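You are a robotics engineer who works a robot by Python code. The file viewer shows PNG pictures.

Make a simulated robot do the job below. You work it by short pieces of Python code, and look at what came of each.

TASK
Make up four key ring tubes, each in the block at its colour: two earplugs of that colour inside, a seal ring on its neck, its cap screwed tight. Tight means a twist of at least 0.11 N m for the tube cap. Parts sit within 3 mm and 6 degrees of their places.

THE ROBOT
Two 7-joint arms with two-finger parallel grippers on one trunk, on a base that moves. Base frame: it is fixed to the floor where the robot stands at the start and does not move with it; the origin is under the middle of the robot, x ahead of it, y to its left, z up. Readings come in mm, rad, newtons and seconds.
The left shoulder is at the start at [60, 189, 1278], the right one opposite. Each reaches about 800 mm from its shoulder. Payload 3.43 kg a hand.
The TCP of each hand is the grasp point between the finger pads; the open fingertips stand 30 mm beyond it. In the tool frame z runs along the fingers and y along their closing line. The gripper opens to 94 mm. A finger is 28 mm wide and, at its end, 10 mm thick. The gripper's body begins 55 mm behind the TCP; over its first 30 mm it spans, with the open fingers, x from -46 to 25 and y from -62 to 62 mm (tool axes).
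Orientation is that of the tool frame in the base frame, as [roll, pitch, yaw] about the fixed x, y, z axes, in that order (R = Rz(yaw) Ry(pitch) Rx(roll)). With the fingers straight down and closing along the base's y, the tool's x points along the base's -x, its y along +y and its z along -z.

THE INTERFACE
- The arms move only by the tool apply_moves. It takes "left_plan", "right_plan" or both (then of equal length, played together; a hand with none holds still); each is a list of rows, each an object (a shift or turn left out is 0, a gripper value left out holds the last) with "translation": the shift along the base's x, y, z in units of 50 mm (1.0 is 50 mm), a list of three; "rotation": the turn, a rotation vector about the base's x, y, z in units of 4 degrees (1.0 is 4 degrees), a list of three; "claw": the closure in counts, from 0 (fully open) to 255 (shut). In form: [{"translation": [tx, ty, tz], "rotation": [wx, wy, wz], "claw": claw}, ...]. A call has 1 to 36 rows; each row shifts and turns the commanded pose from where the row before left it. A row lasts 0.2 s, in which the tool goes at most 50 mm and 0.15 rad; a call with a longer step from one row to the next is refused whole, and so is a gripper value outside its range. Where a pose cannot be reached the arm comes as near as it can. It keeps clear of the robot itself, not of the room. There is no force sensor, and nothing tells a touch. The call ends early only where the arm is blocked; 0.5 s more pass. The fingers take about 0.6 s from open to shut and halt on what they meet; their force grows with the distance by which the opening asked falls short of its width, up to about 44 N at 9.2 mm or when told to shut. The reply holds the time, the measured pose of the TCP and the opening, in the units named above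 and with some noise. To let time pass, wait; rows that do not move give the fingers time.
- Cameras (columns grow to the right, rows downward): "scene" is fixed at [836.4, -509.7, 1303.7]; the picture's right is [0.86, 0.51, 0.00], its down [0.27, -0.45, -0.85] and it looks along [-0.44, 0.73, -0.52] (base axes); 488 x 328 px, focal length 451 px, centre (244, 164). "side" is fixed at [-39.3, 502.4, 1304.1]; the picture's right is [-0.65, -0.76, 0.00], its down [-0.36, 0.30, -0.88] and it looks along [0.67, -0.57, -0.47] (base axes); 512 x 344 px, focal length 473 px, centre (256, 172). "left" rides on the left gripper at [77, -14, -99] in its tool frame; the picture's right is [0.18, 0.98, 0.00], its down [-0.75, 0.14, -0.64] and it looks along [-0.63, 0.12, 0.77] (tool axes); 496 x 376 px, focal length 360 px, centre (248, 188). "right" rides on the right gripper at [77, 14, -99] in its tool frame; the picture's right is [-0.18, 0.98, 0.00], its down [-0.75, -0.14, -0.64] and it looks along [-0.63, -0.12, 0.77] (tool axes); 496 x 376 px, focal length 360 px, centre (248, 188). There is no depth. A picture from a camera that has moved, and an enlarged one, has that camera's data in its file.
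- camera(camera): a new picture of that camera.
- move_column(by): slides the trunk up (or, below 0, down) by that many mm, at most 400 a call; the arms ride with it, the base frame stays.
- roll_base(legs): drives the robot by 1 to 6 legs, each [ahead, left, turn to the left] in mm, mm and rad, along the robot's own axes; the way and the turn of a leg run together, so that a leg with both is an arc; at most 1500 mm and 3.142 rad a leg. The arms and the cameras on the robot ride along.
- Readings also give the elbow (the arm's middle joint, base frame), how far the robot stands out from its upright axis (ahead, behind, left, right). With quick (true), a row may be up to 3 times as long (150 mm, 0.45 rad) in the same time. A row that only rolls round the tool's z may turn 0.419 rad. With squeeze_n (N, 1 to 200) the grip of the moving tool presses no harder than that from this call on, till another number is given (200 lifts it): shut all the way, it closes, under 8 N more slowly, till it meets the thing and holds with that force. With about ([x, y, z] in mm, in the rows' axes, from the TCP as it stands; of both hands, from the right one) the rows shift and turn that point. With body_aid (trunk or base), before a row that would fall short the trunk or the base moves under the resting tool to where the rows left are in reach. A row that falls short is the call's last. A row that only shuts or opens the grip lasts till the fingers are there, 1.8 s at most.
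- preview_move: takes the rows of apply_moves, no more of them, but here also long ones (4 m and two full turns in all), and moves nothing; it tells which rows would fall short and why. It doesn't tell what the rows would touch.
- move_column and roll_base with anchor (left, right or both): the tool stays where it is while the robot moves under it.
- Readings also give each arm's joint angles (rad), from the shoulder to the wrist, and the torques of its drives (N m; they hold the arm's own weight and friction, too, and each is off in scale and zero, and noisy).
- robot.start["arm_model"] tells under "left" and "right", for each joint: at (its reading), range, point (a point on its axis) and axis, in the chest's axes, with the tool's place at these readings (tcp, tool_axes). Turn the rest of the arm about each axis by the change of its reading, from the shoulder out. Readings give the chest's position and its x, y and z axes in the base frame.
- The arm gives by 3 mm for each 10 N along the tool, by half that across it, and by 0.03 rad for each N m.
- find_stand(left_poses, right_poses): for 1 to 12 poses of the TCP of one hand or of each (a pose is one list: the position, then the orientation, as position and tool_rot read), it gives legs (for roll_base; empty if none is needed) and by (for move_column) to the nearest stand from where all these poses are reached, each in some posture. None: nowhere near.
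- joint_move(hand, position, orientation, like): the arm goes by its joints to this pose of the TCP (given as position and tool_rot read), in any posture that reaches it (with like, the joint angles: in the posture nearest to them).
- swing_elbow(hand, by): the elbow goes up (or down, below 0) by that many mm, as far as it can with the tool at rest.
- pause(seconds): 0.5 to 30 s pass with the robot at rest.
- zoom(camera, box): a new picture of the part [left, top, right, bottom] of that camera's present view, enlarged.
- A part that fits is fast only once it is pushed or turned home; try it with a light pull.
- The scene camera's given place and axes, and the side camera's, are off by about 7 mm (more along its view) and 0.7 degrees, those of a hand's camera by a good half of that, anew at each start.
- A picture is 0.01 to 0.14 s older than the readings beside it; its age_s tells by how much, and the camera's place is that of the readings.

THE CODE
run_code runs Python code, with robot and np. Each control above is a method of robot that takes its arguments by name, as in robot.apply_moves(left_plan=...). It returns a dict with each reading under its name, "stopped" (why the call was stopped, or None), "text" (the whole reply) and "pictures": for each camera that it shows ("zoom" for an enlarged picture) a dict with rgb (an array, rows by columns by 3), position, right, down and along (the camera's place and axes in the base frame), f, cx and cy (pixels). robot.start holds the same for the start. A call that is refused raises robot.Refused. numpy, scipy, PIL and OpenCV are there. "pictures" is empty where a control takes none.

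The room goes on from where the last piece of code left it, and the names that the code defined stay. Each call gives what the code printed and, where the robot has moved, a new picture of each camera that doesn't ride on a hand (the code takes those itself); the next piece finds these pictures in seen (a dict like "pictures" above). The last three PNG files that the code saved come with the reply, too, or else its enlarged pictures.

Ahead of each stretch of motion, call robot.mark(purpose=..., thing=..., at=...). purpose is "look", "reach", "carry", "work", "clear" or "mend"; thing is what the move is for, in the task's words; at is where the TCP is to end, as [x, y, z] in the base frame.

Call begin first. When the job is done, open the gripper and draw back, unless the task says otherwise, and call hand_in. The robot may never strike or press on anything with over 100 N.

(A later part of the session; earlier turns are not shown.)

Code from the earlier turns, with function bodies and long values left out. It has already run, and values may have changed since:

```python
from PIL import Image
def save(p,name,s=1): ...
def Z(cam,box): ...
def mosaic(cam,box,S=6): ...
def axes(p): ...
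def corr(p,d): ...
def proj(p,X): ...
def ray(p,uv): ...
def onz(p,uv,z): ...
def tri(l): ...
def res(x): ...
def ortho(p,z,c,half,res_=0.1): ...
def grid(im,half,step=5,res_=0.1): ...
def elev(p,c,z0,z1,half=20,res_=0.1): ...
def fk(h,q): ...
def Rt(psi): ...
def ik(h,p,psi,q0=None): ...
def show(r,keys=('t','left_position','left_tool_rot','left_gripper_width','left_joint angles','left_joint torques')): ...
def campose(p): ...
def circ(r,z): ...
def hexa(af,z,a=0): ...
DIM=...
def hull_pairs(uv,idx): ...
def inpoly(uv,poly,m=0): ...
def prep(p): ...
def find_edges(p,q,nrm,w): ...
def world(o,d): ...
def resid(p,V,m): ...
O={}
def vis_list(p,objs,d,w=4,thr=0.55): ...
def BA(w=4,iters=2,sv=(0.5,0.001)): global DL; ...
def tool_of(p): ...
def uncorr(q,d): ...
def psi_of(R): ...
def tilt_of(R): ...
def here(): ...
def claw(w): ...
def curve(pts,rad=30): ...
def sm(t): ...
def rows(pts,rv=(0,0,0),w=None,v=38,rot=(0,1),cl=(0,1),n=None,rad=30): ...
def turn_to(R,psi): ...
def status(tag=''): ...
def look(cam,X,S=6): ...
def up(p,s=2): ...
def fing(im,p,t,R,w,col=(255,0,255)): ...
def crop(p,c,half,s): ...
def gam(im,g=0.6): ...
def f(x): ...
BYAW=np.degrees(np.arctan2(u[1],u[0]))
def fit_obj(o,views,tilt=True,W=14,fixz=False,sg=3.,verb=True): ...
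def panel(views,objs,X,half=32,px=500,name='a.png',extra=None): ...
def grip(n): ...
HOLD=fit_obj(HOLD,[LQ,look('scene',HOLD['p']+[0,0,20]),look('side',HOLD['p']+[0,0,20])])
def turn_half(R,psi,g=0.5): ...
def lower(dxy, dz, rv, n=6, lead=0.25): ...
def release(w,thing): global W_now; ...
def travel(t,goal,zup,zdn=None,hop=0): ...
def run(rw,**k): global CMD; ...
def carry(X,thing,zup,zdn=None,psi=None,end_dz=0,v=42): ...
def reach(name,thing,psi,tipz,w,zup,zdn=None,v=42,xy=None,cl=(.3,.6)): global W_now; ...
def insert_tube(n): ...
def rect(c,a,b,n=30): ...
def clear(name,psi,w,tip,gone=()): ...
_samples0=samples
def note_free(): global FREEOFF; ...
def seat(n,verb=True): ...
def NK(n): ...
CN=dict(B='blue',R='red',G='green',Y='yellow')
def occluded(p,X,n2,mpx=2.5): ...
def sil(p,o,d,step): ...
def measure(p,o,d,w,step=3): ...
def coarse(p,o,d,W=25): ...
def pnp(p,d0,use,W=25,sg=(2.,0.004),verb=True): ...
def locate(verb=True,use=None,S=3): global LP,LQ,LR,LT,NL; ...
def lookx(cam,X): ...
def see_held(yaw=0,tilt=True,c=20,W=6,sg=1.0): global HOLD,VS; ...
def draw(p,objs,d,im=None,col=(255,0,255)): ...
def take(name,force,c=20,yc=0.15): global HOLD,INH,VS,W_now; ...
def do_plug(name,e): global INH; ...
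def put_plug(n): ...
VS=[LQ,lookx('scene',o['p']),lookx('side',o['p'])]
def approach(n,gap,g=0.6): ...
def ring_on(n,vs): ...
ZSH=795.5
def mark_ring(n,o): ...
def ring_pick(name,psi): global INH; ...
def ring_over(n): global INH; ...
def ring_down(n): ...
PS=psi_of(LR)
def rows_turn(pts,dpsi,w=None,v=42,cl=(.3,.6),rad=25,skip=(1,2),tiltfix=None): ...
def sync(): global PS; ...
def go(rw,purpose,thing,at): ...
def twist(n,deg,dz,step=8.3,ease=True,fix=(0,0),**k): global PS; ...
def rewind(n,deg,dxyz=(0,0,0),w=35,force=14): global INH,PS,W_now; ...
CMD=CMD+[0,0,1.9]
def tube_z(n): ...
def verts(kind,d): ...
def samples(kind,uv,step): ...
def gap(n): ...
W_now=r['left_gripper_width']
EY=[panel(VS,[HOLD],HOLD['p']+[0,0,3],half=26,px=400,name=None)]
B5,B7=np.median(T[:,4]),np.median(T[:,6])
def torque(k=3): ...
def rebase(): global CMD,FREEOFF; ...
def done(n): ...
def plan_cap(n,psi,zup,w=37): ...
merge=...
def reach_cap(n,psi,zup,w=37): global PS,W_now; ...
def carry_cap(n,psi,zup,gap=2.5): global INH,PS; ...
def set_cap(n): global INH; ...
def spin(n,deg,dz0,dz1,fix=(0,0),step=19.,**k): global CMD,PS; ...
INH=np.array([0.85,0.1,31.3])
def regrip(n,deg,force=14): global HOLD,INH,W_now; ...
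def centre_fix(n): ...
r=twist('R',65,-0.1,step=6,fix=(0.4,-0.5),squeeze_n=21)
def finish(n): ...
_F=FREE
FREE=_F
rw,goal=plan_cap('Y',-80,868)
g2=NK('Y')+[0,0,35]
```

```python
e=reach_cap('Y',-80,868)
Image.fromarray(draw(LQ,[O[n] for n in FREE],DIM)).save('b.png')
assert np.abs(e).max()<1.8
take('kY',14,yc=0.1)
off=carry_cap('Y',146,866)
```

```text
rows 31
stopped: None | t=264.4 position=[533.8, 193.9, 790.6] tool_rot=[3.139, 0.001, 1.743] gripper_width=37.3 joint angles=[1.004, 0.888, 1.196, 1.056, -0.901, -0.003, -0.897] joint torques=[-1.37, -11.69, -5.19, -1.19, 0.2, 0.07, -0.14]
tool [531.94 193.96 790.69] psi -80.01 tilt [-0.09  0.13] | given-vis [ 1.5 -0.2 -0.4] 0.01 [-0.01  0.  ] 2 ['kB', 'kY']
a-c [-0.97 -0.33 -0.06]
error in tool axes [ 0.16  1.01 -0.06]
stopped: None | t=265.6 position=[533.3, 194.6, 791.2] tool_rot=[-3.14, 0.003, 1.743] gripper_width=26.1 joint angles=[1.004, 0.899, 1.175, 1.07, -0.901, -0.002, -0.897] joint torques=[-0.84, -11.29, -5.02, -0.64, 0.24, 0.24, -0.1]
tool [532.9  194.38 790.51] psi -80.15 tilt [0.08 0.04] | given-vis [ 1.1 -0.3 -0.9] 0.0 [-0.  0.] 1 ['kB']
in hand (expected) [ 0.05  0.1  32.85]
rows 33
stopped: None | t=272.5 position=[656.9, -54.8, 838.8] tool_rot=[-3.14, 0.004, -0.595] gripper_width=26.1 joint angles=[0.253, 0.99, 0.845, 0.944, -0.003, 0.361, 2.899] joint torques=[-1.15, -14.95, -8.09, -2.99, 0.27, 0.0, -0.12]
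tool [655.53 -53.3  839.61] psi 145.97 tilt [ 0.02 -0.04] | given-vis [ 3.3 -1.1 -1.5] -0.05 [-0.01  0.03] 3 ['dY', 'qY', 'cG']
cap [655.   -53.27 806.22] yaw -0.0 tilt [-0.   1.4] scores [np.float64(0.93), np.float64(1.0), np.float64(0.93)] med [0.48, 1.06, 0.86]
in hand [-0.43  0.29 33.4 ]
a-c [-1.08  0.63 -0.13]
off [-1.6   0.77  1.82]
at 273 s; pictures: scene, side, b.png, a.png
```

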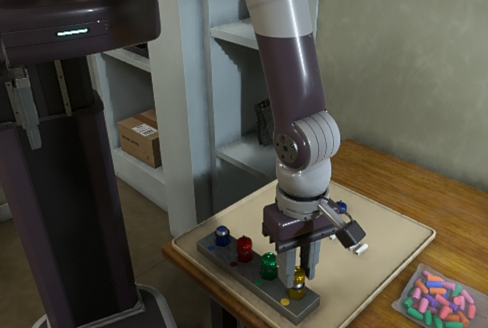

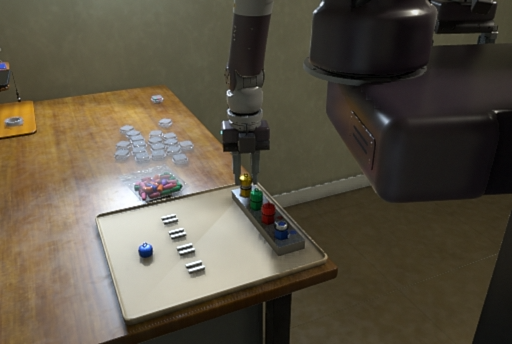

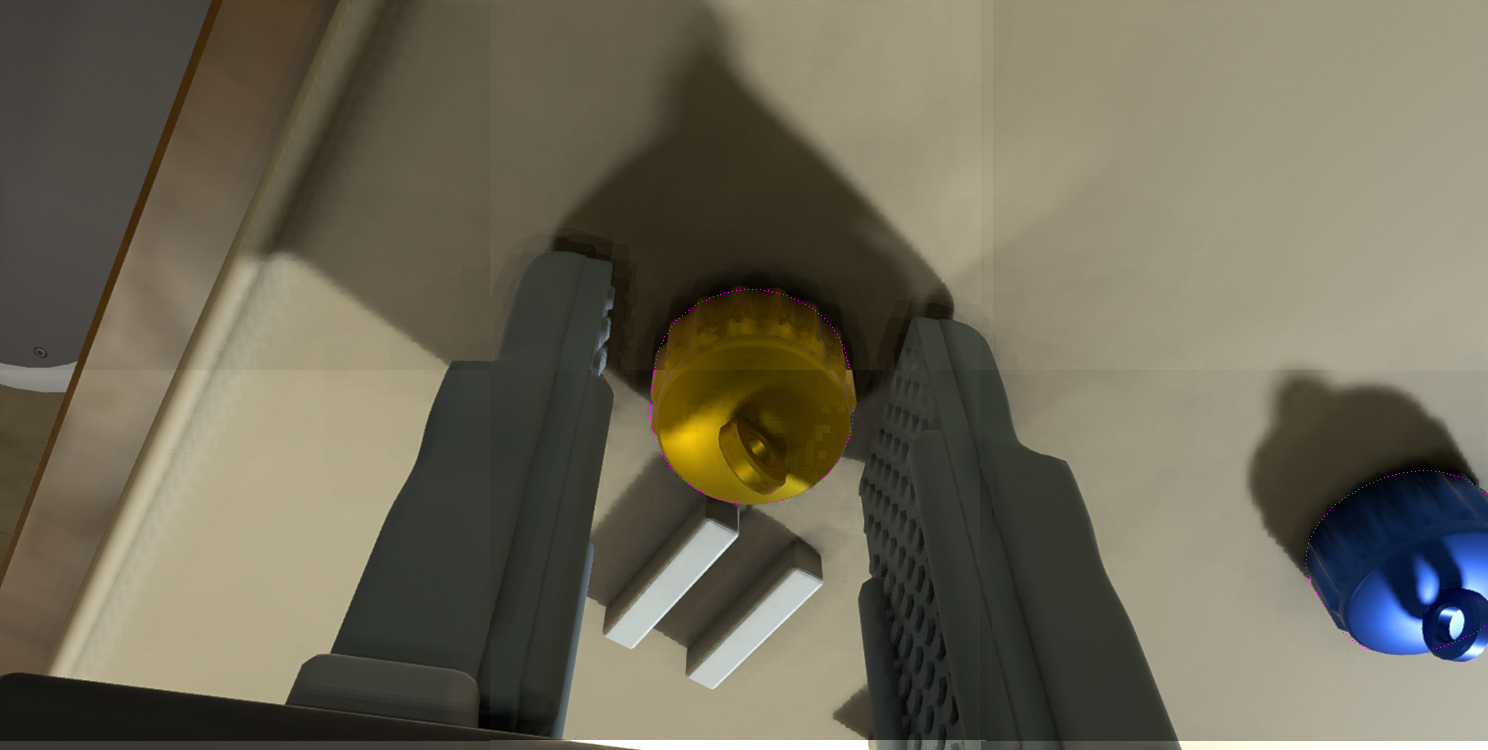

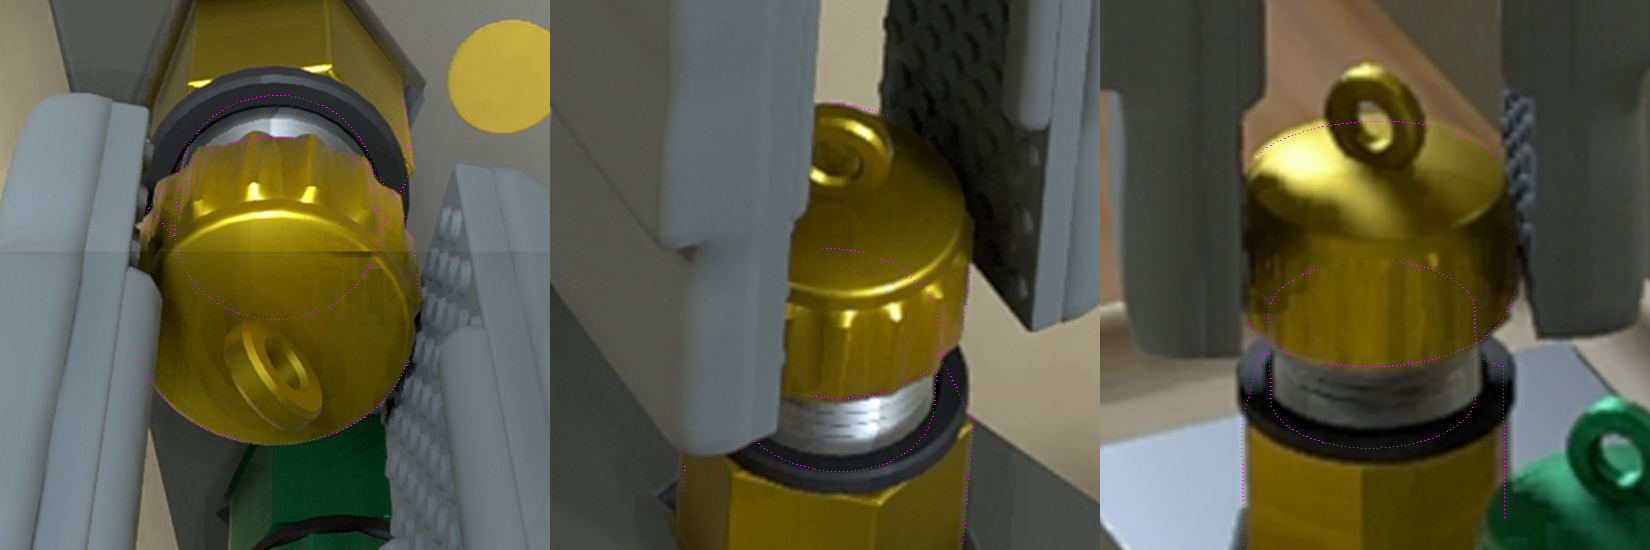

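```python
_v2=verts;_s2=samples
def verts(kind,d):
    if kind=='hexb': return np.vstack([hexa(d['af'],14.5),hexa(d['af'],d['th']-2)])
    return _v2(kind,d)
def samples(kind,uv,step):
    if kind=='hexb':
        i,j,a=_samples0('plug',uv,step);k=(i<6)!=(j<6);return i[k],j[k],a[k]
    return _s2(kind,uv,step)
def retube(n):
    o=fit_obj(dict(kind='hexb',p=O['s'+n]['p'].copy(),yaw=BYAW),VS,W=3,sg=0.35,tilt=False,fixz=True);print('tube moved',(o['p']-O['s'+n]['p']).round(2));O['s'+n]['p'][:2]=o['p'][:2]
retube('Y')
def set_cap(n):
    global INH
    INH=0.5*(INH+LR.T@(HOLD['p']-LT))
    off=HOLD['p']-NK(n);cur=LT-CMD;d=-(off-0.45*cur)[:2];print('d',d)
    dz=801.7-HOLD['p'][2]+0.3*cur[2]
    r=run([dict(translation=[d[0]/50,d[1]/50,0.04*dz/50])]+[dict(translation=[0,0,k*dz/50]) for k in(.1,.25,.36,.25)])
    t,R=see_held(c=5,W=7);off=HOLD['p']-NK(n);print('off',off.round(2),'a-c',(t-CMD).round(2))
    EY[:]=[panel(VS,[HOLD],HOLD['p']+[0,0,3],half=26,px=400)];return off
off=set_cap('Y')
```

```text
hexb [656.51 -54.34 763.61] yaw -15.5 tilt [ 0. -0.] scores [np.float64(1.0), np.float64(0.99), np.float64(0.94)] med [0.08, 0.19, 0.81]
tube moved [-0.09 -0.29 -0.  ]
d [ 1.021 -0.777]
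stopped: None | t=273.7 position=[658.6, -54.7, 835.8] tool_rot=[-3.14, 0.002, -0.597] gripper_width=26.1 joint angles=[0.251, 1.007, 0.836, 0.93, -0.005, 0.365, 2.899] joint torques=[-0.98, -13.72, -7.3, -2.38, 0.33, 0.02, -0.1]
tool [657.01 -54.35 836.34] psi 145.85 tilt [-0.04 -0.07] | given-vis [ 1.7 -2.2 -0.6] -0.04 [-0.    0.03] 2 ['dY', 'cG']
cap [656.6  -54.23 803.06] yaw -0.0 tilt [1.3 1.6] scores [np.float64(0.9), np.float64(1.0), np.float64(0.94)] med [0.61, 0.37, 0.58]
in hand [-0.4   0.17 33.28]
off [ 0.09  0.11 -1.33] a-c [-0.62  0.36  1.15]
at 274 s; pictures: scene, side, a.png
```

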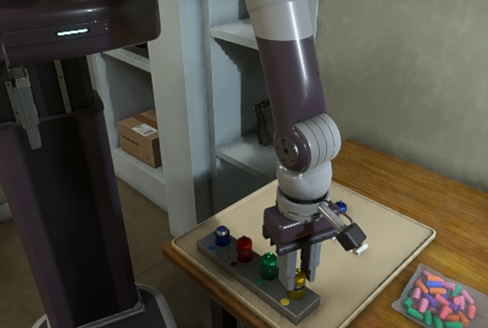

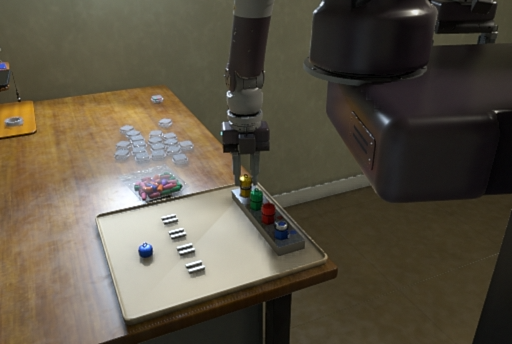

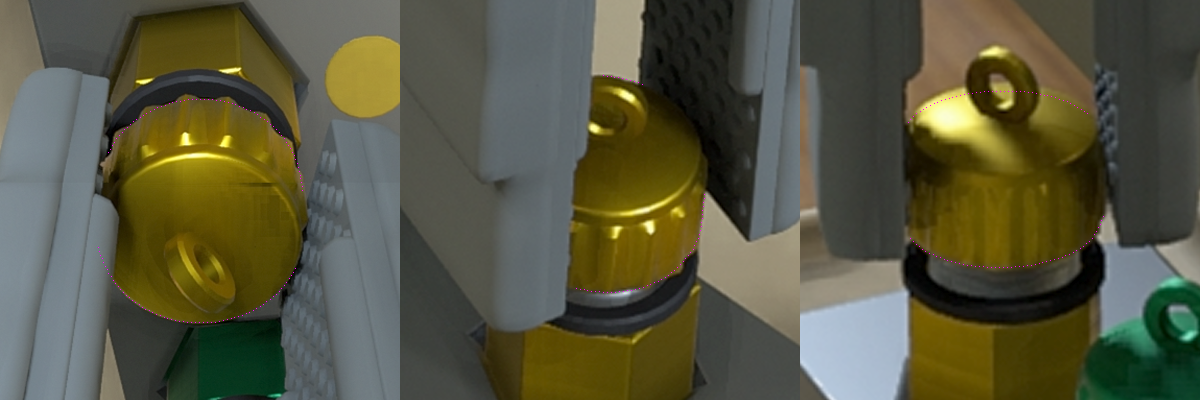

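```python
def spin(n,deg,dz0,dz1,fix=(0,0),step=19.,slow0=1,slow1=1,**k):
    global PS,CMD
    fast=deg-8*(slow0+slow1);m=int(np.ceil(fast/step));ab=Rt(PS)@np.r_[INH[:2],0]
    rw=[dict(rotation=[0,0,-2],translation=(np.r_[fix,dz0]/50/slow0).tolist())]*slow0+[dict(rotation=[0,0,-fast/m/4])]*m+[dict(rotation=[0,0,-2],translation=[0,0,dz1/50/slow1])]*slow1
    pv=robot.preview_move(left_plan=rw)['text']
    if 'every row is in reach' not in pv: print(pv);raise RuntimeError('reach')
    robot.mark(purpose='work',thing=CN[n]+' cap',at=(CMD+[0,0,dz0+dz1]).round(1).tolist())
    want=PS-deg;r=run(rw,about=ab.tolist(),**k);CMD=CMD+ab-Rt(want)@np.r_[INH[:2],0];PS=want
    t,R=see_held(c=5,W=7);sync();print('psi lag',round(PS-want,2),'a-c',(t-CMD).round(2),'cap off',(HOLD['p']-NK(n)).round(2),'T7',r['left_joint torques'][6])
    EY.append(panel(VS,[HOLD],HOLD['p']+[0,0,3],half=26,px=400,name=None));Image.fromarray(np.vstack(EY[-3:])).save('a.png');return r
INH=LR.T@(HOLD['p']-LT);INH[1]=0.1
r=spin('Y',335,-0.5,-0.7,slow0=10);gap('Y')
```

```text
stopped: None | t=278.9 position=[656.4, -54.8, 835.0] tool_rot=[-3.14, 0.002, -0.166] gripper_width=26.1 joint angles=[0.251, 1.035, 0.784, 0.97, -0.005, 0.354, -2.953] joint torques=[-2.05, -12.79, -7.48, -2.28, 0.27, 0.17, -0.07]
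tool [656.92 -54.51 834.58] psi 170.53 tilt [ 0.21 -0.21] | given-vis [ 1.7 -1.6 -0.5] -0.02 [0.   0.02] 3 ['dG', 'dY', 'cG']
cap [656.3  -54.64 801.46] yaw -0.0 tilt [-0.7  1.6] scores [np.float64(0.88), 0.0, np.float64(0.96)] med [0.38, 0.49, 0.23]
in hand [-0.45  0.32 33.12]
psi lag -0.43 a-c [-0.74  0.02  0.59] cap off [-0.21 -0.3  -2.94] T7 -0.07
tube lift -0.08 cap above ring bottom 6.04
at 279 s; pictures: scene, side, a.png
```

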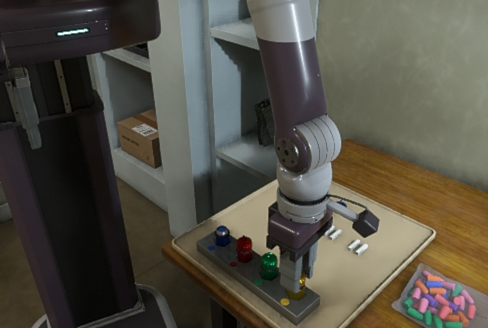

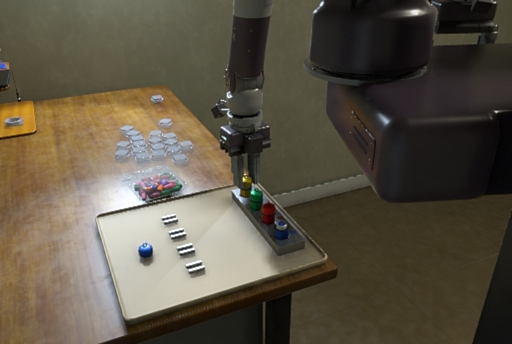

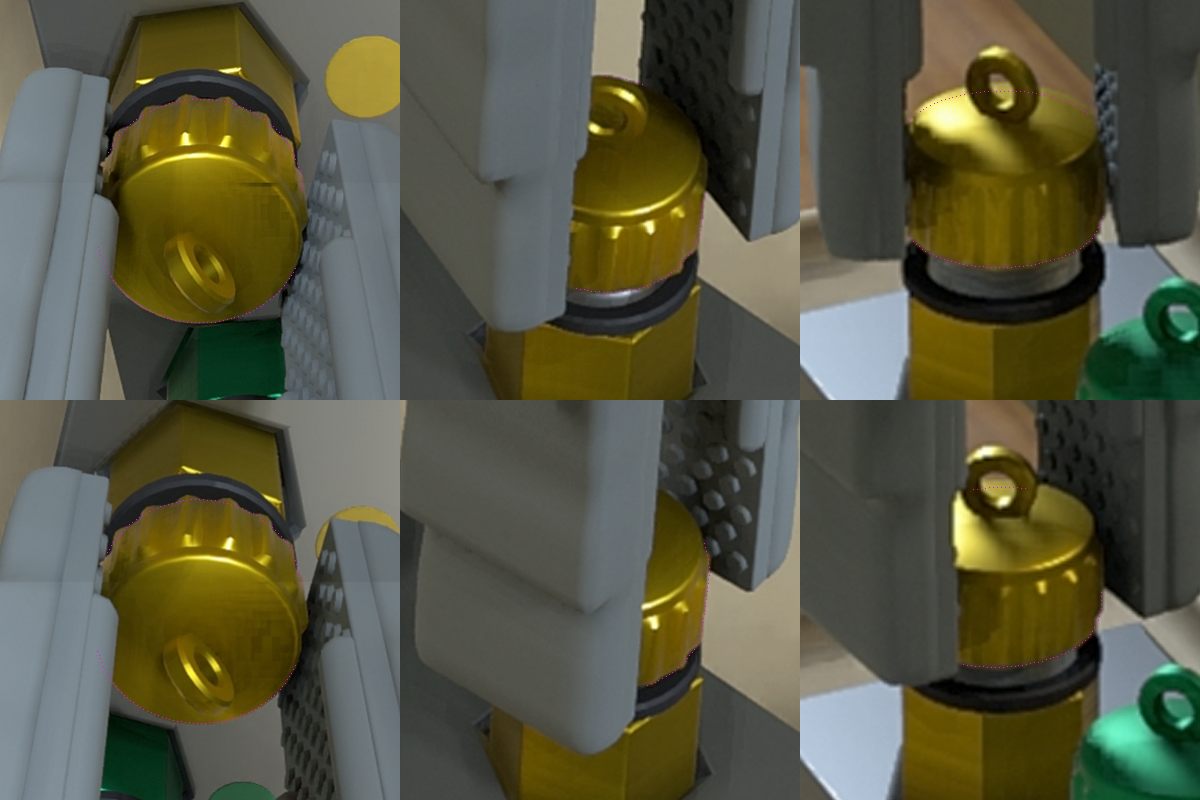

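```python
def regrip(n,deg,force=14,cz=None):
    global INH,W_now,HOLD
    if cz is None: cz=HOLD['p'][2]-float(np.clip(tube_z(n)['p'][2]-ZSH-0.1,0,1.2))
    tgt=np.r_[NK(n)[:2],cz+32.8];d=tgt-(0.5*LT+0.5*(CMD+[0,0,0.3]));print('shift',d.round(2))
    t,R=rewind(n,deg,d);rebase();e=R.T@(tgt-t);print('err',e.round(2))
    if abs(e[2])>1.5 or abs(e[1])>1.2 or abs(e[0])>1.6: r=run([dict(translation=(0.8*(tgt-t)/50).tolist()),dict(claw=255)],squeeze_n=force)
    else: r=grip(force)
    W_now=r['left_gripper_width']
    t,R=locate();INH=R.T@(np.r_[NK(n)[:2],cz]-t);INH[1]=0.1
    t,R=see_held(c=5,W=7);gap(n);i=R.T@(HOLD['p']-t);INH[0]=0.5*(INH[0]+i[0]);print('INH',INH.round(2))
    EY[:]=[panel(VS,[HOLD],HOLD['p']+[0,0,3],half=26,px=400,name=None)]
    assert 25<W_now<27 and 31<INH[2]<35
for k in range(2):
    regrip('Y',330)
    r=spin('Y',330,-0.5,-0.9,fix=centre_fix('Y'));gap('Y');print()
```

```text
shift [-0.78  0.19 -0.17]
stopped: None | t=282.9 position=[657.1, -55.3, 832.6] tool_rot=[3.139, 0.005, -0.679] gripper_width=35.0 joint angles=[0.253, 1.025, 0.812, 0.948, 0.0, 0.361, 2.812] joint torques=[-1.3, -14.2, -8.42, -3.29, 0.31, 0.13, -0.13]
tool [656.42 -53.85 833.6 ] psi 141.11 tilt [ 0.29 -0.11] | given-vis [ 2.3 -2.  -1.5] -0.04 [-0.    0.03] 2 ['dY', 'cG']
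a-c [-0.46  0.49 -0.22] cap in hand [ 0.56  0.64 32.14]
rebase [-0.46  0.49 -0.22]
err [ 0.37  0.32 -0.66]
stopped: None | t=283.9 position=[657.4, -55.6, 832.3] tool_rot=[3.14, 0.0, -0.68] gripper_width=26.0 joint angles=[0.253, 1.023, 0.813, 0.949, 0.002, 0.354, 2.81] joint torques=[-1.0, -14.44, -7.66, -2.46, 0.32, 0.27, -0.13]
tool [656.59 -54.04 833.33] psi 141.11 tilt [-0.04  0.04] | given-vis [ 2.3 -1.7 -2.2] -0.03 [-0.    0.02] 2 ['dY', 'cG']
tool [656.58 -54.04 833.31] psi 141.11 tilt [-0.04  0.04] | given-vis [ 2.3 -1.7 -2.2] -0.03 [-0.    0.02] 2 ['dY', 'cG']
cap [656.13 -54.29 802.01] yaw -0.0 tilt [0.3 0.5] scores [np.float64(0.87), np.float64(0.99), np.float64(0.96)] med [0.84, 0.8, 0.74]
in hand [-0.22  0.47 31.3 ]
tube lift 0.07 cap above ring bottom 6.44
INH [-0.07  0.1  31.87]
stopped: None | t=288.1 position=[657.4, -54.5, 831.1] tool_rot=[-3.136, 0.005, -0.163] gripper_width=25.8 joint angles=[0.25, 1.038, 0.799, 0.948, -0.014, 0.36, -2.937] joint torques=[-2.31, -14.48, -8.41, -2.88, 0.3, 0.02, -0.12]
tool [656.71 -54.49 831.97] psi 170.79 tilt [ 0.16 -0.45] | given-vis [ 1.4 -1.  -0.8] -0.01 [0.01 0.01] 2 ['dG', 'cG']
cap [656.05 -54.51 800.42] yaw 0.0 tilt [-0.3  0.3] scores [np.float64(0.86), 0.0, np.float64(0.96)] med [0.39, 0.36, 0.66]
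in hand [-0.51  0.35 31.55]
psi lag -0.33 a-c [ 0.24 -0.48 -0.23] cap off [-0.45 -0.17 -3.98] T7 -0.12
tube lift -0.12 cap above ring bottom 5.04

shift [-0.07 -0.08  0.99]
stopped: None | t=292.1 position=[657.1, -54.6, 832.1] tool_rot=[3.14, 0.007, -0.676] gripper_width=34.7 joint angles=[0.251, 1.03, 0.794, 0.967, -0.002, 0.354, 2.819] joint torques=[-1.87, -15.14, -7.91, -2.79, 0.19, 0.04, -0.07]
tool [655.94 -54.52 832.99] psi 141.29 tilt [ 0.22 -0.21] | given-vis [ 1.6 -2.8 -1.2] -0.05 [0.   0.04] 2 ['dY', 'cG']
a-c [-0.45 -0.42 -0.19] cap in hand [ 0.26 -0.07 32.57]
rebase [-0.45 -0.42 -0.19]
err [ 0.33 -0.49 -0.23]
stopped: None | t=293.1 position=[657.8, -54.5, 831.4] tool_rot=[3.136, 0.002, -0.682] gripper_width=26.0 joint angles=[0.255, 1.028, 0.794, 0.969, 0.01, 0.353, 2.798] joint torques=[-1.17, -14.3, -7.92, -2.54, 0.26, 0.23, -0.1]
tool [656.37 -53.48 833.19] psi 140.95 tilt [0.27 0.16] | given-vis [ 2.2 -1.1 -0.5] -0.04 [0.   0.03] 2 ['dY', 'cG']
tool [656.38 -53.48 833.22] psi 140.95 tilt [0.27 0.16] | given-vis [ 2.2 -1.1 -0.5] -0.04 [0.   0.03] 2 ['dY', 'cG']
cap [656.78 -54.44 800.72] yaw -0.0 tilt [-0.7  0.8] scores [np.float64(0.88), np.float64(0.98), np.float64(0.93)] med [0.76, 0.94, 0.61]
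in hand [ 0.98  0.33 32.5 ]
tube lift 0.1 cap above ring bottom 5.13
INH [ 0.85  0.1  32.77]
stopped: None | t=297.3 position=[655.0, -54.8, 832.6] tool_rot=[-3.14, -0.002, -0.16] gripper_width=25.6 joint angles=[0.25, 1.018, 0.84, 0.927, -0.007, 0.356, -2.941] joint torques=[-2.55, -14.41, -8.8, -3.23, 0.34, -0.07, -0.06]
tool [654.99 -54.01 831.96] psi 170.88 tilt [ 0.02 -0.07] | given-vis [ 1.  -0.4 -0.6] -0.01 [0.   0.02] 3 ['dG', 'dY', 'cG']
cap [655.97 -54.47 799.54] yaw 0.0 tilt [-1.4  1.3] scores [np.float64(0.9), 0.0, np.float64(0.95)] med [0.35, 0.47, 0.2]
in hand [ 1.06  0.34 32.42]
psi lag -0.42 a-c [-0.58  0.72  0.37] cap off [-0.54 -0.14 -4.86] T7 -0.06
tube lift 0.74 cap above ring bottom 3.3
at 297 s; pictures: scene, side, a.png
```

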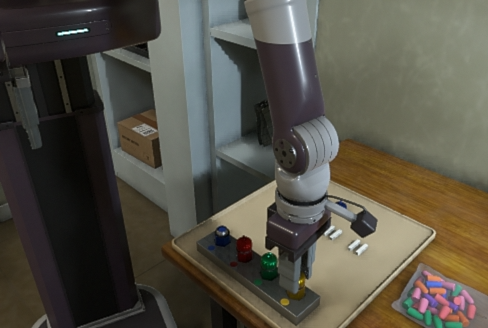

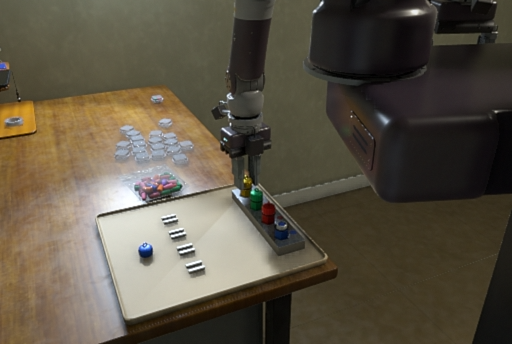

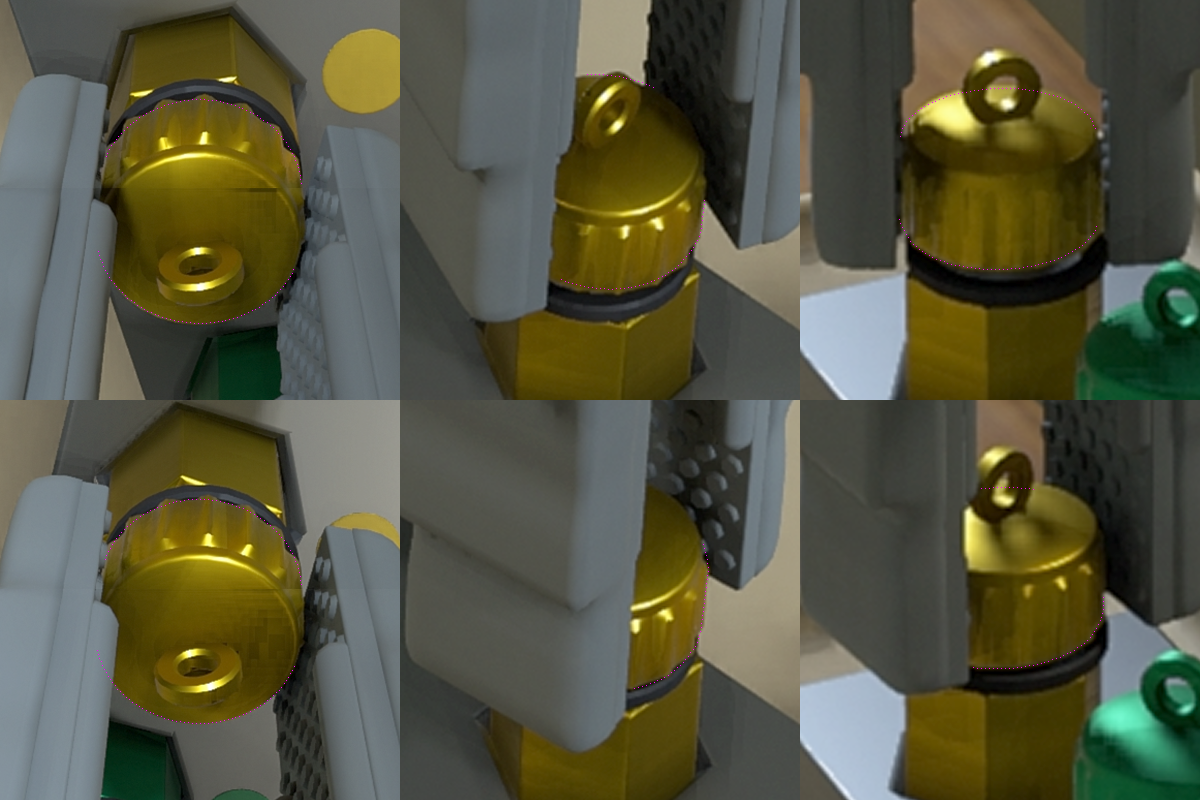

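```python
regrip('Y',330,force=20,cz=799.1)
r=spin('Y',205,-0.4,-0.6,fix=centre_fix('Y'),slow1=9);gap('Y');print('twist',B7-r['left_joint torques'][6])
```

```text
shift [ 1.23  0.04 -0.03]
stopped: None | t=301.1 position=[657.4, -55.6, 831.0] tool_rot=[3.139, 0.003, -0.68] gripper_width=34.7 joint angles=[0.253, 1.026, 0.815, 0.939, 0.003, 0.363, 2.808] joint torques=[-1.73, -14.93, -7.78, -2.99, 0.22, 0.17, -0.12]
tool [656.98 -54.37 831.84] psi 141.1 tilt [ 0.16 -0.  ] | given-vis [ 0.9 -1.  -2.2] -0.06 [0.   0.04] 2 ['dY', 'cG']
a-c [0.18 0.32 0.27] cap in hand [-0.65  0.65 32.3 ]
rebase [0.18 0.32 0.27]
err [-0.39  0.27 -0.06]
stopped: None | t=302.5 position=[657.1, -55.6, 830.8] tool_rot=[3.139, 0.004, -0.682] gripper_width=25.5 joint angles=[0.251, 1.028, 0.815, 0.939, -0.002, 0.365, 2.812] joint torques=[-1.07, -14.7, -7.84, -2.35, 0.3, 0.16, -0.09]
tool [656.75 -54.43 831.49] psi 140.99 tilt [ 0.24 -0.19] | given-vis [ 2.  -1.8 -2.2] -0.04 [-0.    0.03] 2 ['dY', 'cG']
tool [656.71 -54.43 831.43] psi 140.99 tilt [ 0.24 -0.19] | given-vis [ 2.  -1.8 -2.1] -0.04 [-0.    0.03] 2 ['dY', 'cG']
cap [656.14 -54.1  799.1 ] yaw 0.0 tilt [2.2 0.2] scores [np.float64(0.91), np.float64(0.98), np.float64(0.95)] med [0.8, 1.08, 0.62]
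in hand [-0.48  0.1  32.33]
tube lift 0.08 cap above ring bottom 3.52
INH [-0.27  0.1  32.39]
stopped: None | t=306.3 position=[657.5, -54.7, 829.6] tool_rot=[-3.139, -0.006, 2.027] gripper_width=26.3 joint angles=[0.253, 1.04, 0.784, 0.967, -0.003, 0.354, -0.761] joint torques=[-1.98, -14.11, -8.35, -3.06, 0.12, 0.14, -0.24]
tool [656.44 -54.49 830.46] psi -63.71 tilt [ 0.37 -0.2 ] | given-vis [ 1.9  0.4 -0.9] 0.0 [-0.01 -0.  ] 1 ['cG']
cap [656.27 -54.14 798.36] yaw -0.0 tilt [2.5 0.8] scores [np.float64(0.98), np.float64(0.89)] med [0.23, 0.17]
in hand [ 0.2   0.14 32.1 ]
psi lag 0.18 a-c [-0.02 -0.4  -0.37] cap off [-0.24  0.19 -6.03] T7 -0.24
tube lift 0.28 cap above ring bottom 2.58
twist 0.16999999999999998
at 306 s; pictures: scene, side, a.png
```

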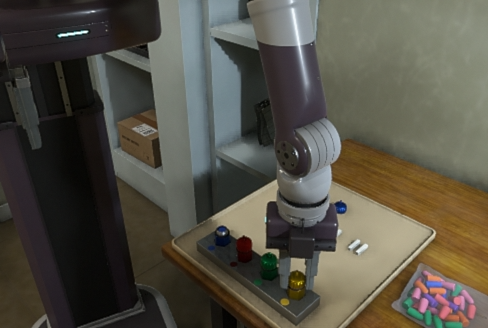

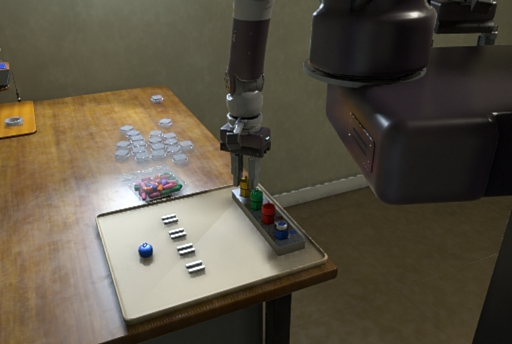

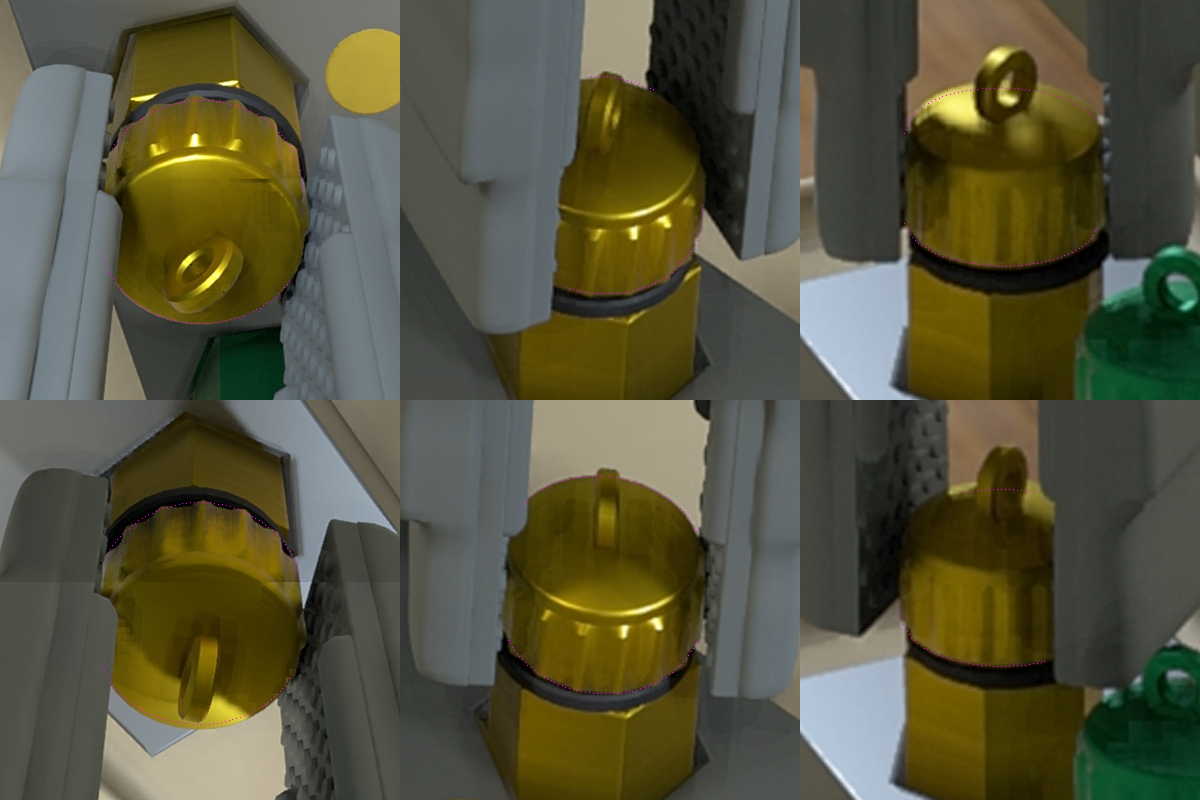

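```python
finish('Y');print(PS)
rw,goal=plan_cap('B',50,868);print(len(rw),robot.preview_move(left_plan=rw)['text'])
g2=NK('B')+[0,0,35]
for p2 in (285,):
    r2=rows_turn(travel(goal,g2,866,864),p2-50,skip=(1,2));pv=robot.preview_move(left_plan=merge(rw)+merge(r2))['text'];print(p2,len(r2),pv)
assert 'every row is in reach' in pv
e=reach_cap('B',50,868)
Image.fromarray(draw(LQ,[O[n] for n in FREE],DIM)).save('b.png')
```

```text
stopped: None | t=307.2 position=[656.5, -53.6, 830.3] tool_rot=[-3.139, 0.004, 2.019] gripper_width=37.1 joint angles=[0.257, 1.037, 0.789, 0.972, 0.014, 0.344, -0.791] joint torques=[-1.42, -14.57, -8.14, -2.73, 0.27, 0.15, -0.05]
rebase [-0.42  0.23 -0.51]
cap [656.51 -54.59 798.35] yaw 0.0 tilt [-0. -0.] scores [np.float64(0.93), np.float64(0.99), np.float64(0.96)] med [0.55, 0.56, 0.44]
-64.28627135785302
19 every row is in reach
285 34 every row is in reach
rows 19
stopped: None | t=311.3 position=[636.4, 202.9, 789.3] tool_rot=[3.139, 0.001, -2.265] gripper_width=37.1 joint angles=[0.913, 1.121, 0.848, 0.909, -0.007, 0.26, 0.572] joint torques=[-1.57, -14.63, -7.09, -2.4, 0.28, 0.01, -0.12]
tool [636.32 201.8  790.31] psi 50.2 tilt [0.04 0.  ] | given-vis [ 0.9 -1.9 -1.7] 0.0 [0. 0.] 1 ['kB']
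a-c [ 0.5  -0.5  -0.44]
error in tool axes [-0.06  0.7  -0.44]
at 311 s; pictures: scene, side, a.png, b.png
```

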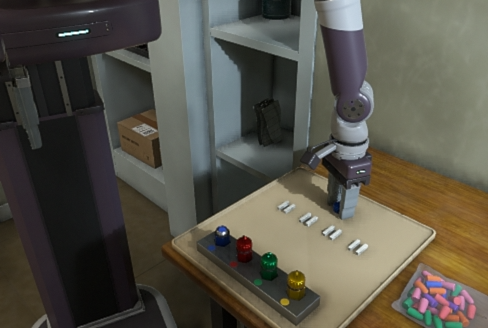

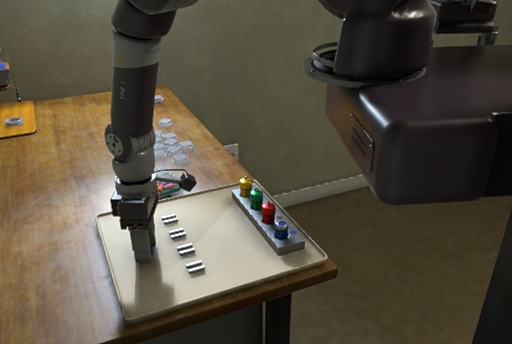

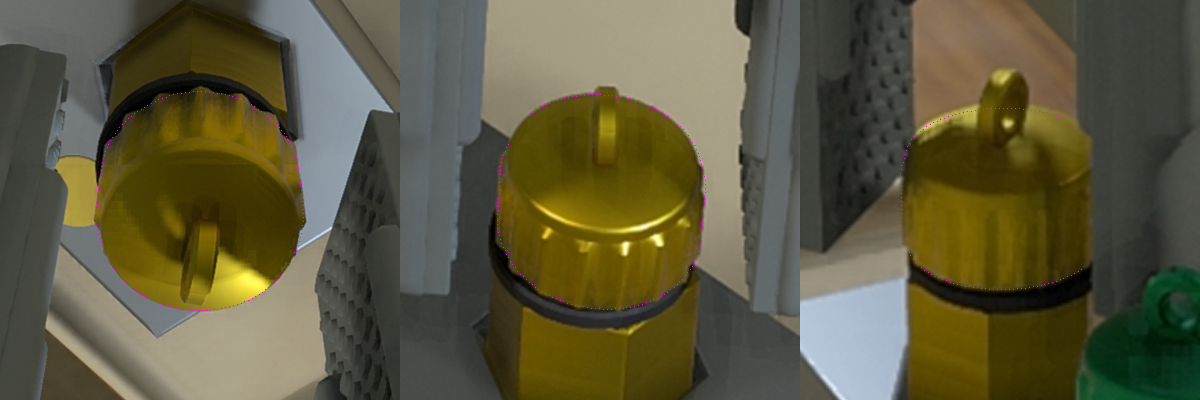

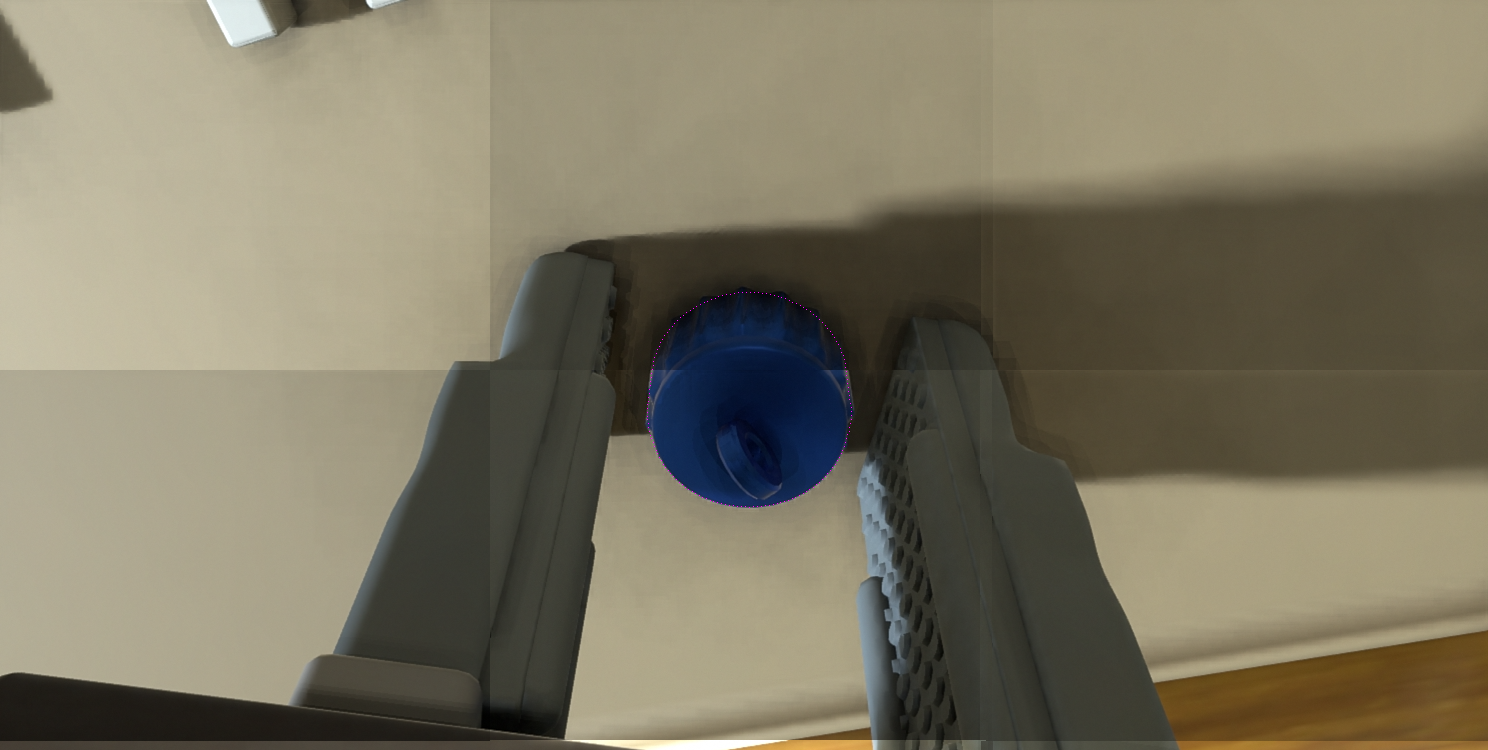

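```python
take('kB',14,yc=0.1)
off=carry_cap('B',285,862)
retube('B');print((HOLD['p']-NK('B')).round(2))
```

```text
stopped: None | t=312.5 position=[636.0, 203.1, 789.4] tool_rot=[3.137, -0.001, -2.264] gripper_width=25.5 joint angles=[0.915, 1.121, 0.846, 0.909, -0.009, 0.267, 0.572] joint torques=[-1.13, -14.21, -7.46, -2.47, 0.34, 0.12, -0.11]
tool [635.4  201.68 790.38] psi 50.28 tilt [ 0.37 -0.05] | given-vis [ 0.5 -1.1 -1.6] 0.0 [ 0. -0.] 0 []
in hand (expected) [-0.51  0.1  32.59]
rows 34
stopped: None | t=319.5 position=[495.4, -9.7, 840.8] tool_rot=[-3.137, 0.002, 1.834] gripper_width=25.6 joint angles=[0.202, 0.499, 1.489, 1.161, 2.347, 0.003, 3.028] joint torques=[-1.14, -9.7, -5.93, -1.3, 0.23, 0.15, -0.09]
tool [495.2   -9.21 839.98] psi -74.95 tilt [0.34 0.07] | given-vis [ 1.3 -0.8 -1. ] -0.0 [ 0. -0.] 1 ['cG']
cap [494.61  -8.33 807.57] yaw 0.0 tilt [5.4 0.8] scores [np.float64(0.96), np.float64(0.9)] med [0.75, 0.37]
in hand [ 0.99 -0.15 32.41]
a-c [ 0.68 -0.4   0.49]
off [-0.14  0.95  3.17]
hexb [494.52  -9.22 763.67] yaw -15.5 tilt [-0.  0.] scores [np.float64(0.3), np.float64(0.93), np.float64(0.98)] med [0.31, 0.33, 0.5]
tube moved [-0.22  0.06  0.  ]
[0.09 0.9  3.17]
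at 320 s; pictures: scene, side, a.png
```

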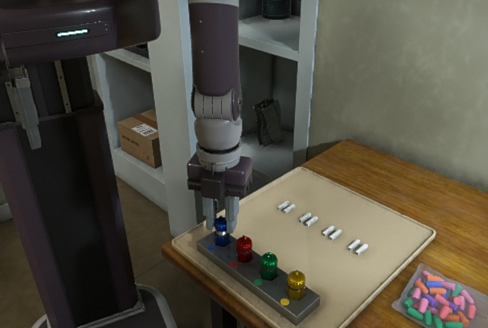

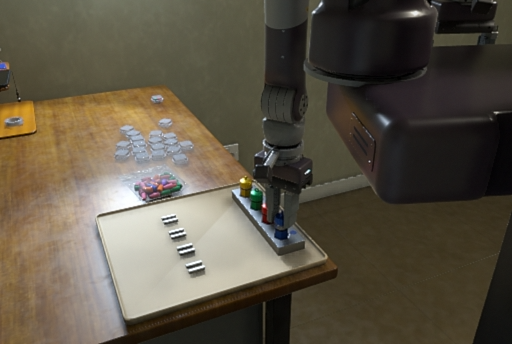

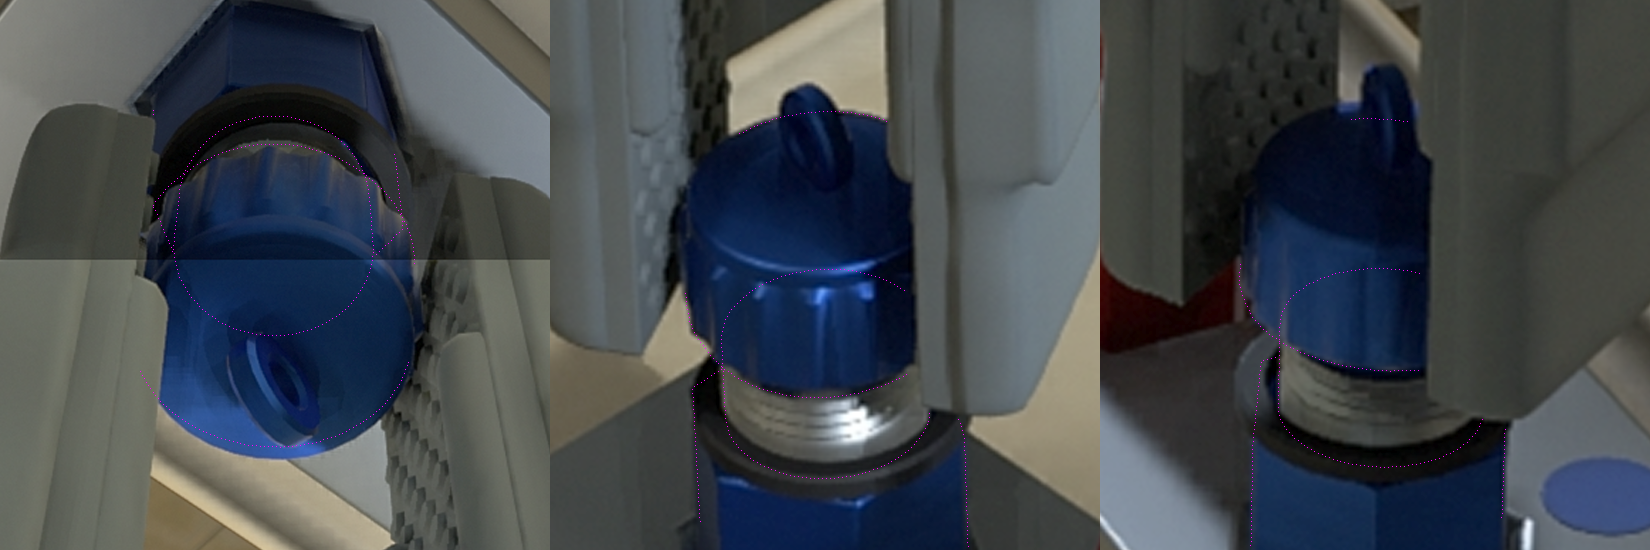

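```python
o0=dict(kind='cap',p=LT+LR@INH)
a=fit_obj(o0,[LQ],tilt=False,W=10,sg=0.6);print('hand only, in hand',(LR.T@(a['p']-LT)).round(2))
a2=fit_obj(o0,[LQ],tilt=True,W=10,sg=0.6);print('hand only, free tilt',(LR.T@(a2['p']-LT)).round(2))
b=fit_obj(a,VS[1:],tilt=False,W=3,sg=0.6);print('fixed, off',(b['p']-NK('B')).round(2))
c=fit_obj(a,VS,tilt=False,W=3,sg=0.6);print('all, off',(c['p']-NK('B')).round(2))
Image.fromarray(np.vstack([panel(VS,[c],c['p']+[0,0,3],half=22,px=550,name=None),panel(VS,[b],c['p']+[0,0,3],half=22,px=550,name=None)])).save('a.png')
```

```text
cap [495.19  -9.42 808.05] yaw -0.0 tilt [-0. -0.] scores [np.float64(0.8)] med [0.51]
hand only, in hand [-0.21  0.13 31.93]
cap [495.29  -9.87 807.85] yaw -0.0 tilt [-3.5 -0.4] scores [np.float64(0.8)] med [0.25]
hand only, free tilt [-0.67  0.11 32.13]
cap [495.39  -9.42 807.62] yaw -0.0 tilt [-0. -0.] scores [np.float64(0.96), np.float64(0.88)] med [0.79, 0.55]
fixed, off [ 0.86 -0.19  3.22]
cap [495.19  -9.28 808.21] yaw -0.0 tilt [-0. -0.] scores [np.float64(0.78), np.float64(0.96), np.float64(0.88)] med [0.46, 0.97, 0.95]
all, off [ 0.67 -0.06  3.82]
at 320 s; pictures: a.png
```

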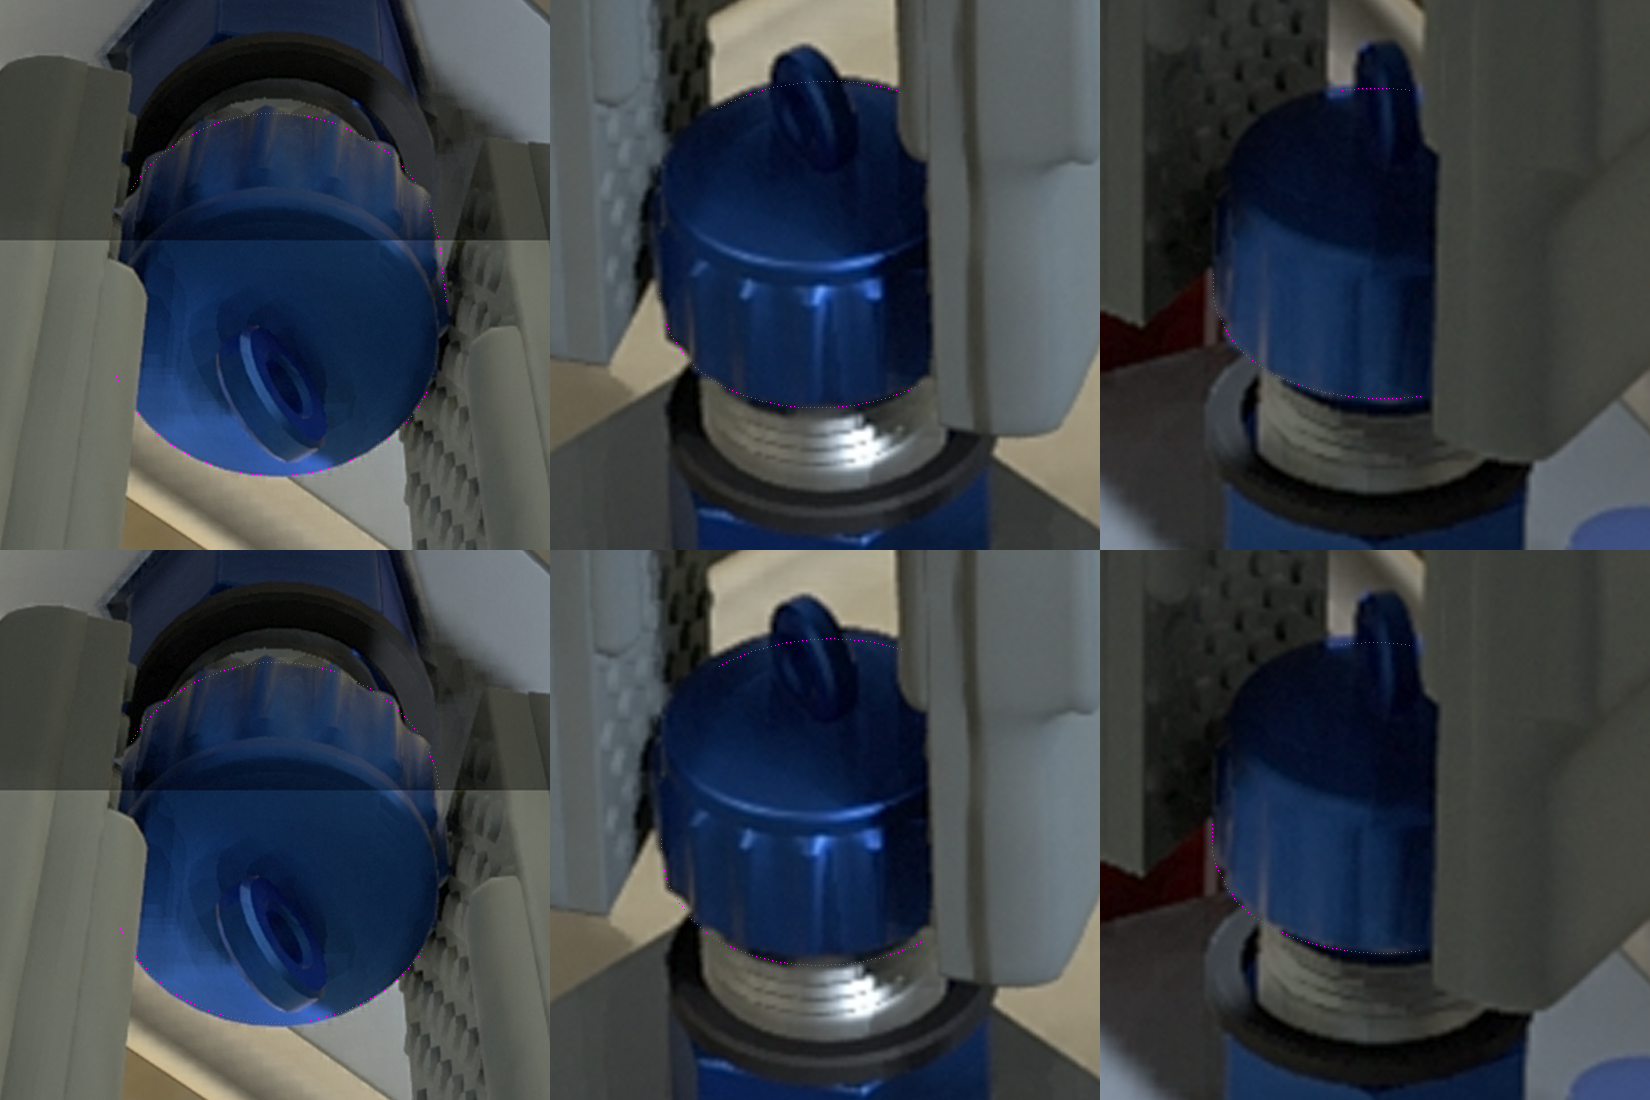

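```python
HOLD=c
_see=see_held
def see_held(yaw=0,tilt=False,c=20,W=6,sg=0.7):
    global HOLD,VS
    t,R=locate();X=t+R@INH;o=dict(kind='cap',p=X)
    VS=[LQ,lookx('scene',X+[0,0,c]),lookx('side',X+[0,0,c])]
    HOLD=fit_obj(o,VS,tilt=False,W=W,sg=sg);print('in hand',(R.T@(HOLD['p']-t)).round(2));return t,R
off=set_cap('B')
```

```text
d [-0.36  -0.121]
stopped: None | t=320.8 position=[494.7, -10.5, 834.7] tool_rot=[-3.139, 0.003, 1.832] gripper_width=25.6 joint angles=[0.201, 0.515, 1.506, 1.126, 2.347, 0.003, 3.028] joint torques=[-1.41, -7.79, -4.24, -0.48, 0.26, -0.09, -0.1]
tool [494.38  -9.49 834.82] psi -74.95 tilt [0.26 0.01] | given-vis [ 0.   0.8 -1. ] 0.0 [ 0.01 -0.02] 1 ['cG']
cap [494.36  -9.44 803.18] yaw 0.0 tilt [-0. -0.] scores [np.float64(0.86), np.float64(0.94), np.float64(0.86)] med [0.46, 0.24, 0.85]
in hand [ 0.03  0.14 31.64]
off [-0.16 -0.21 -1.22] a-c [ 0.23 -0.56  1.69]
at 321 s; pictures: scene, side, a.png
```

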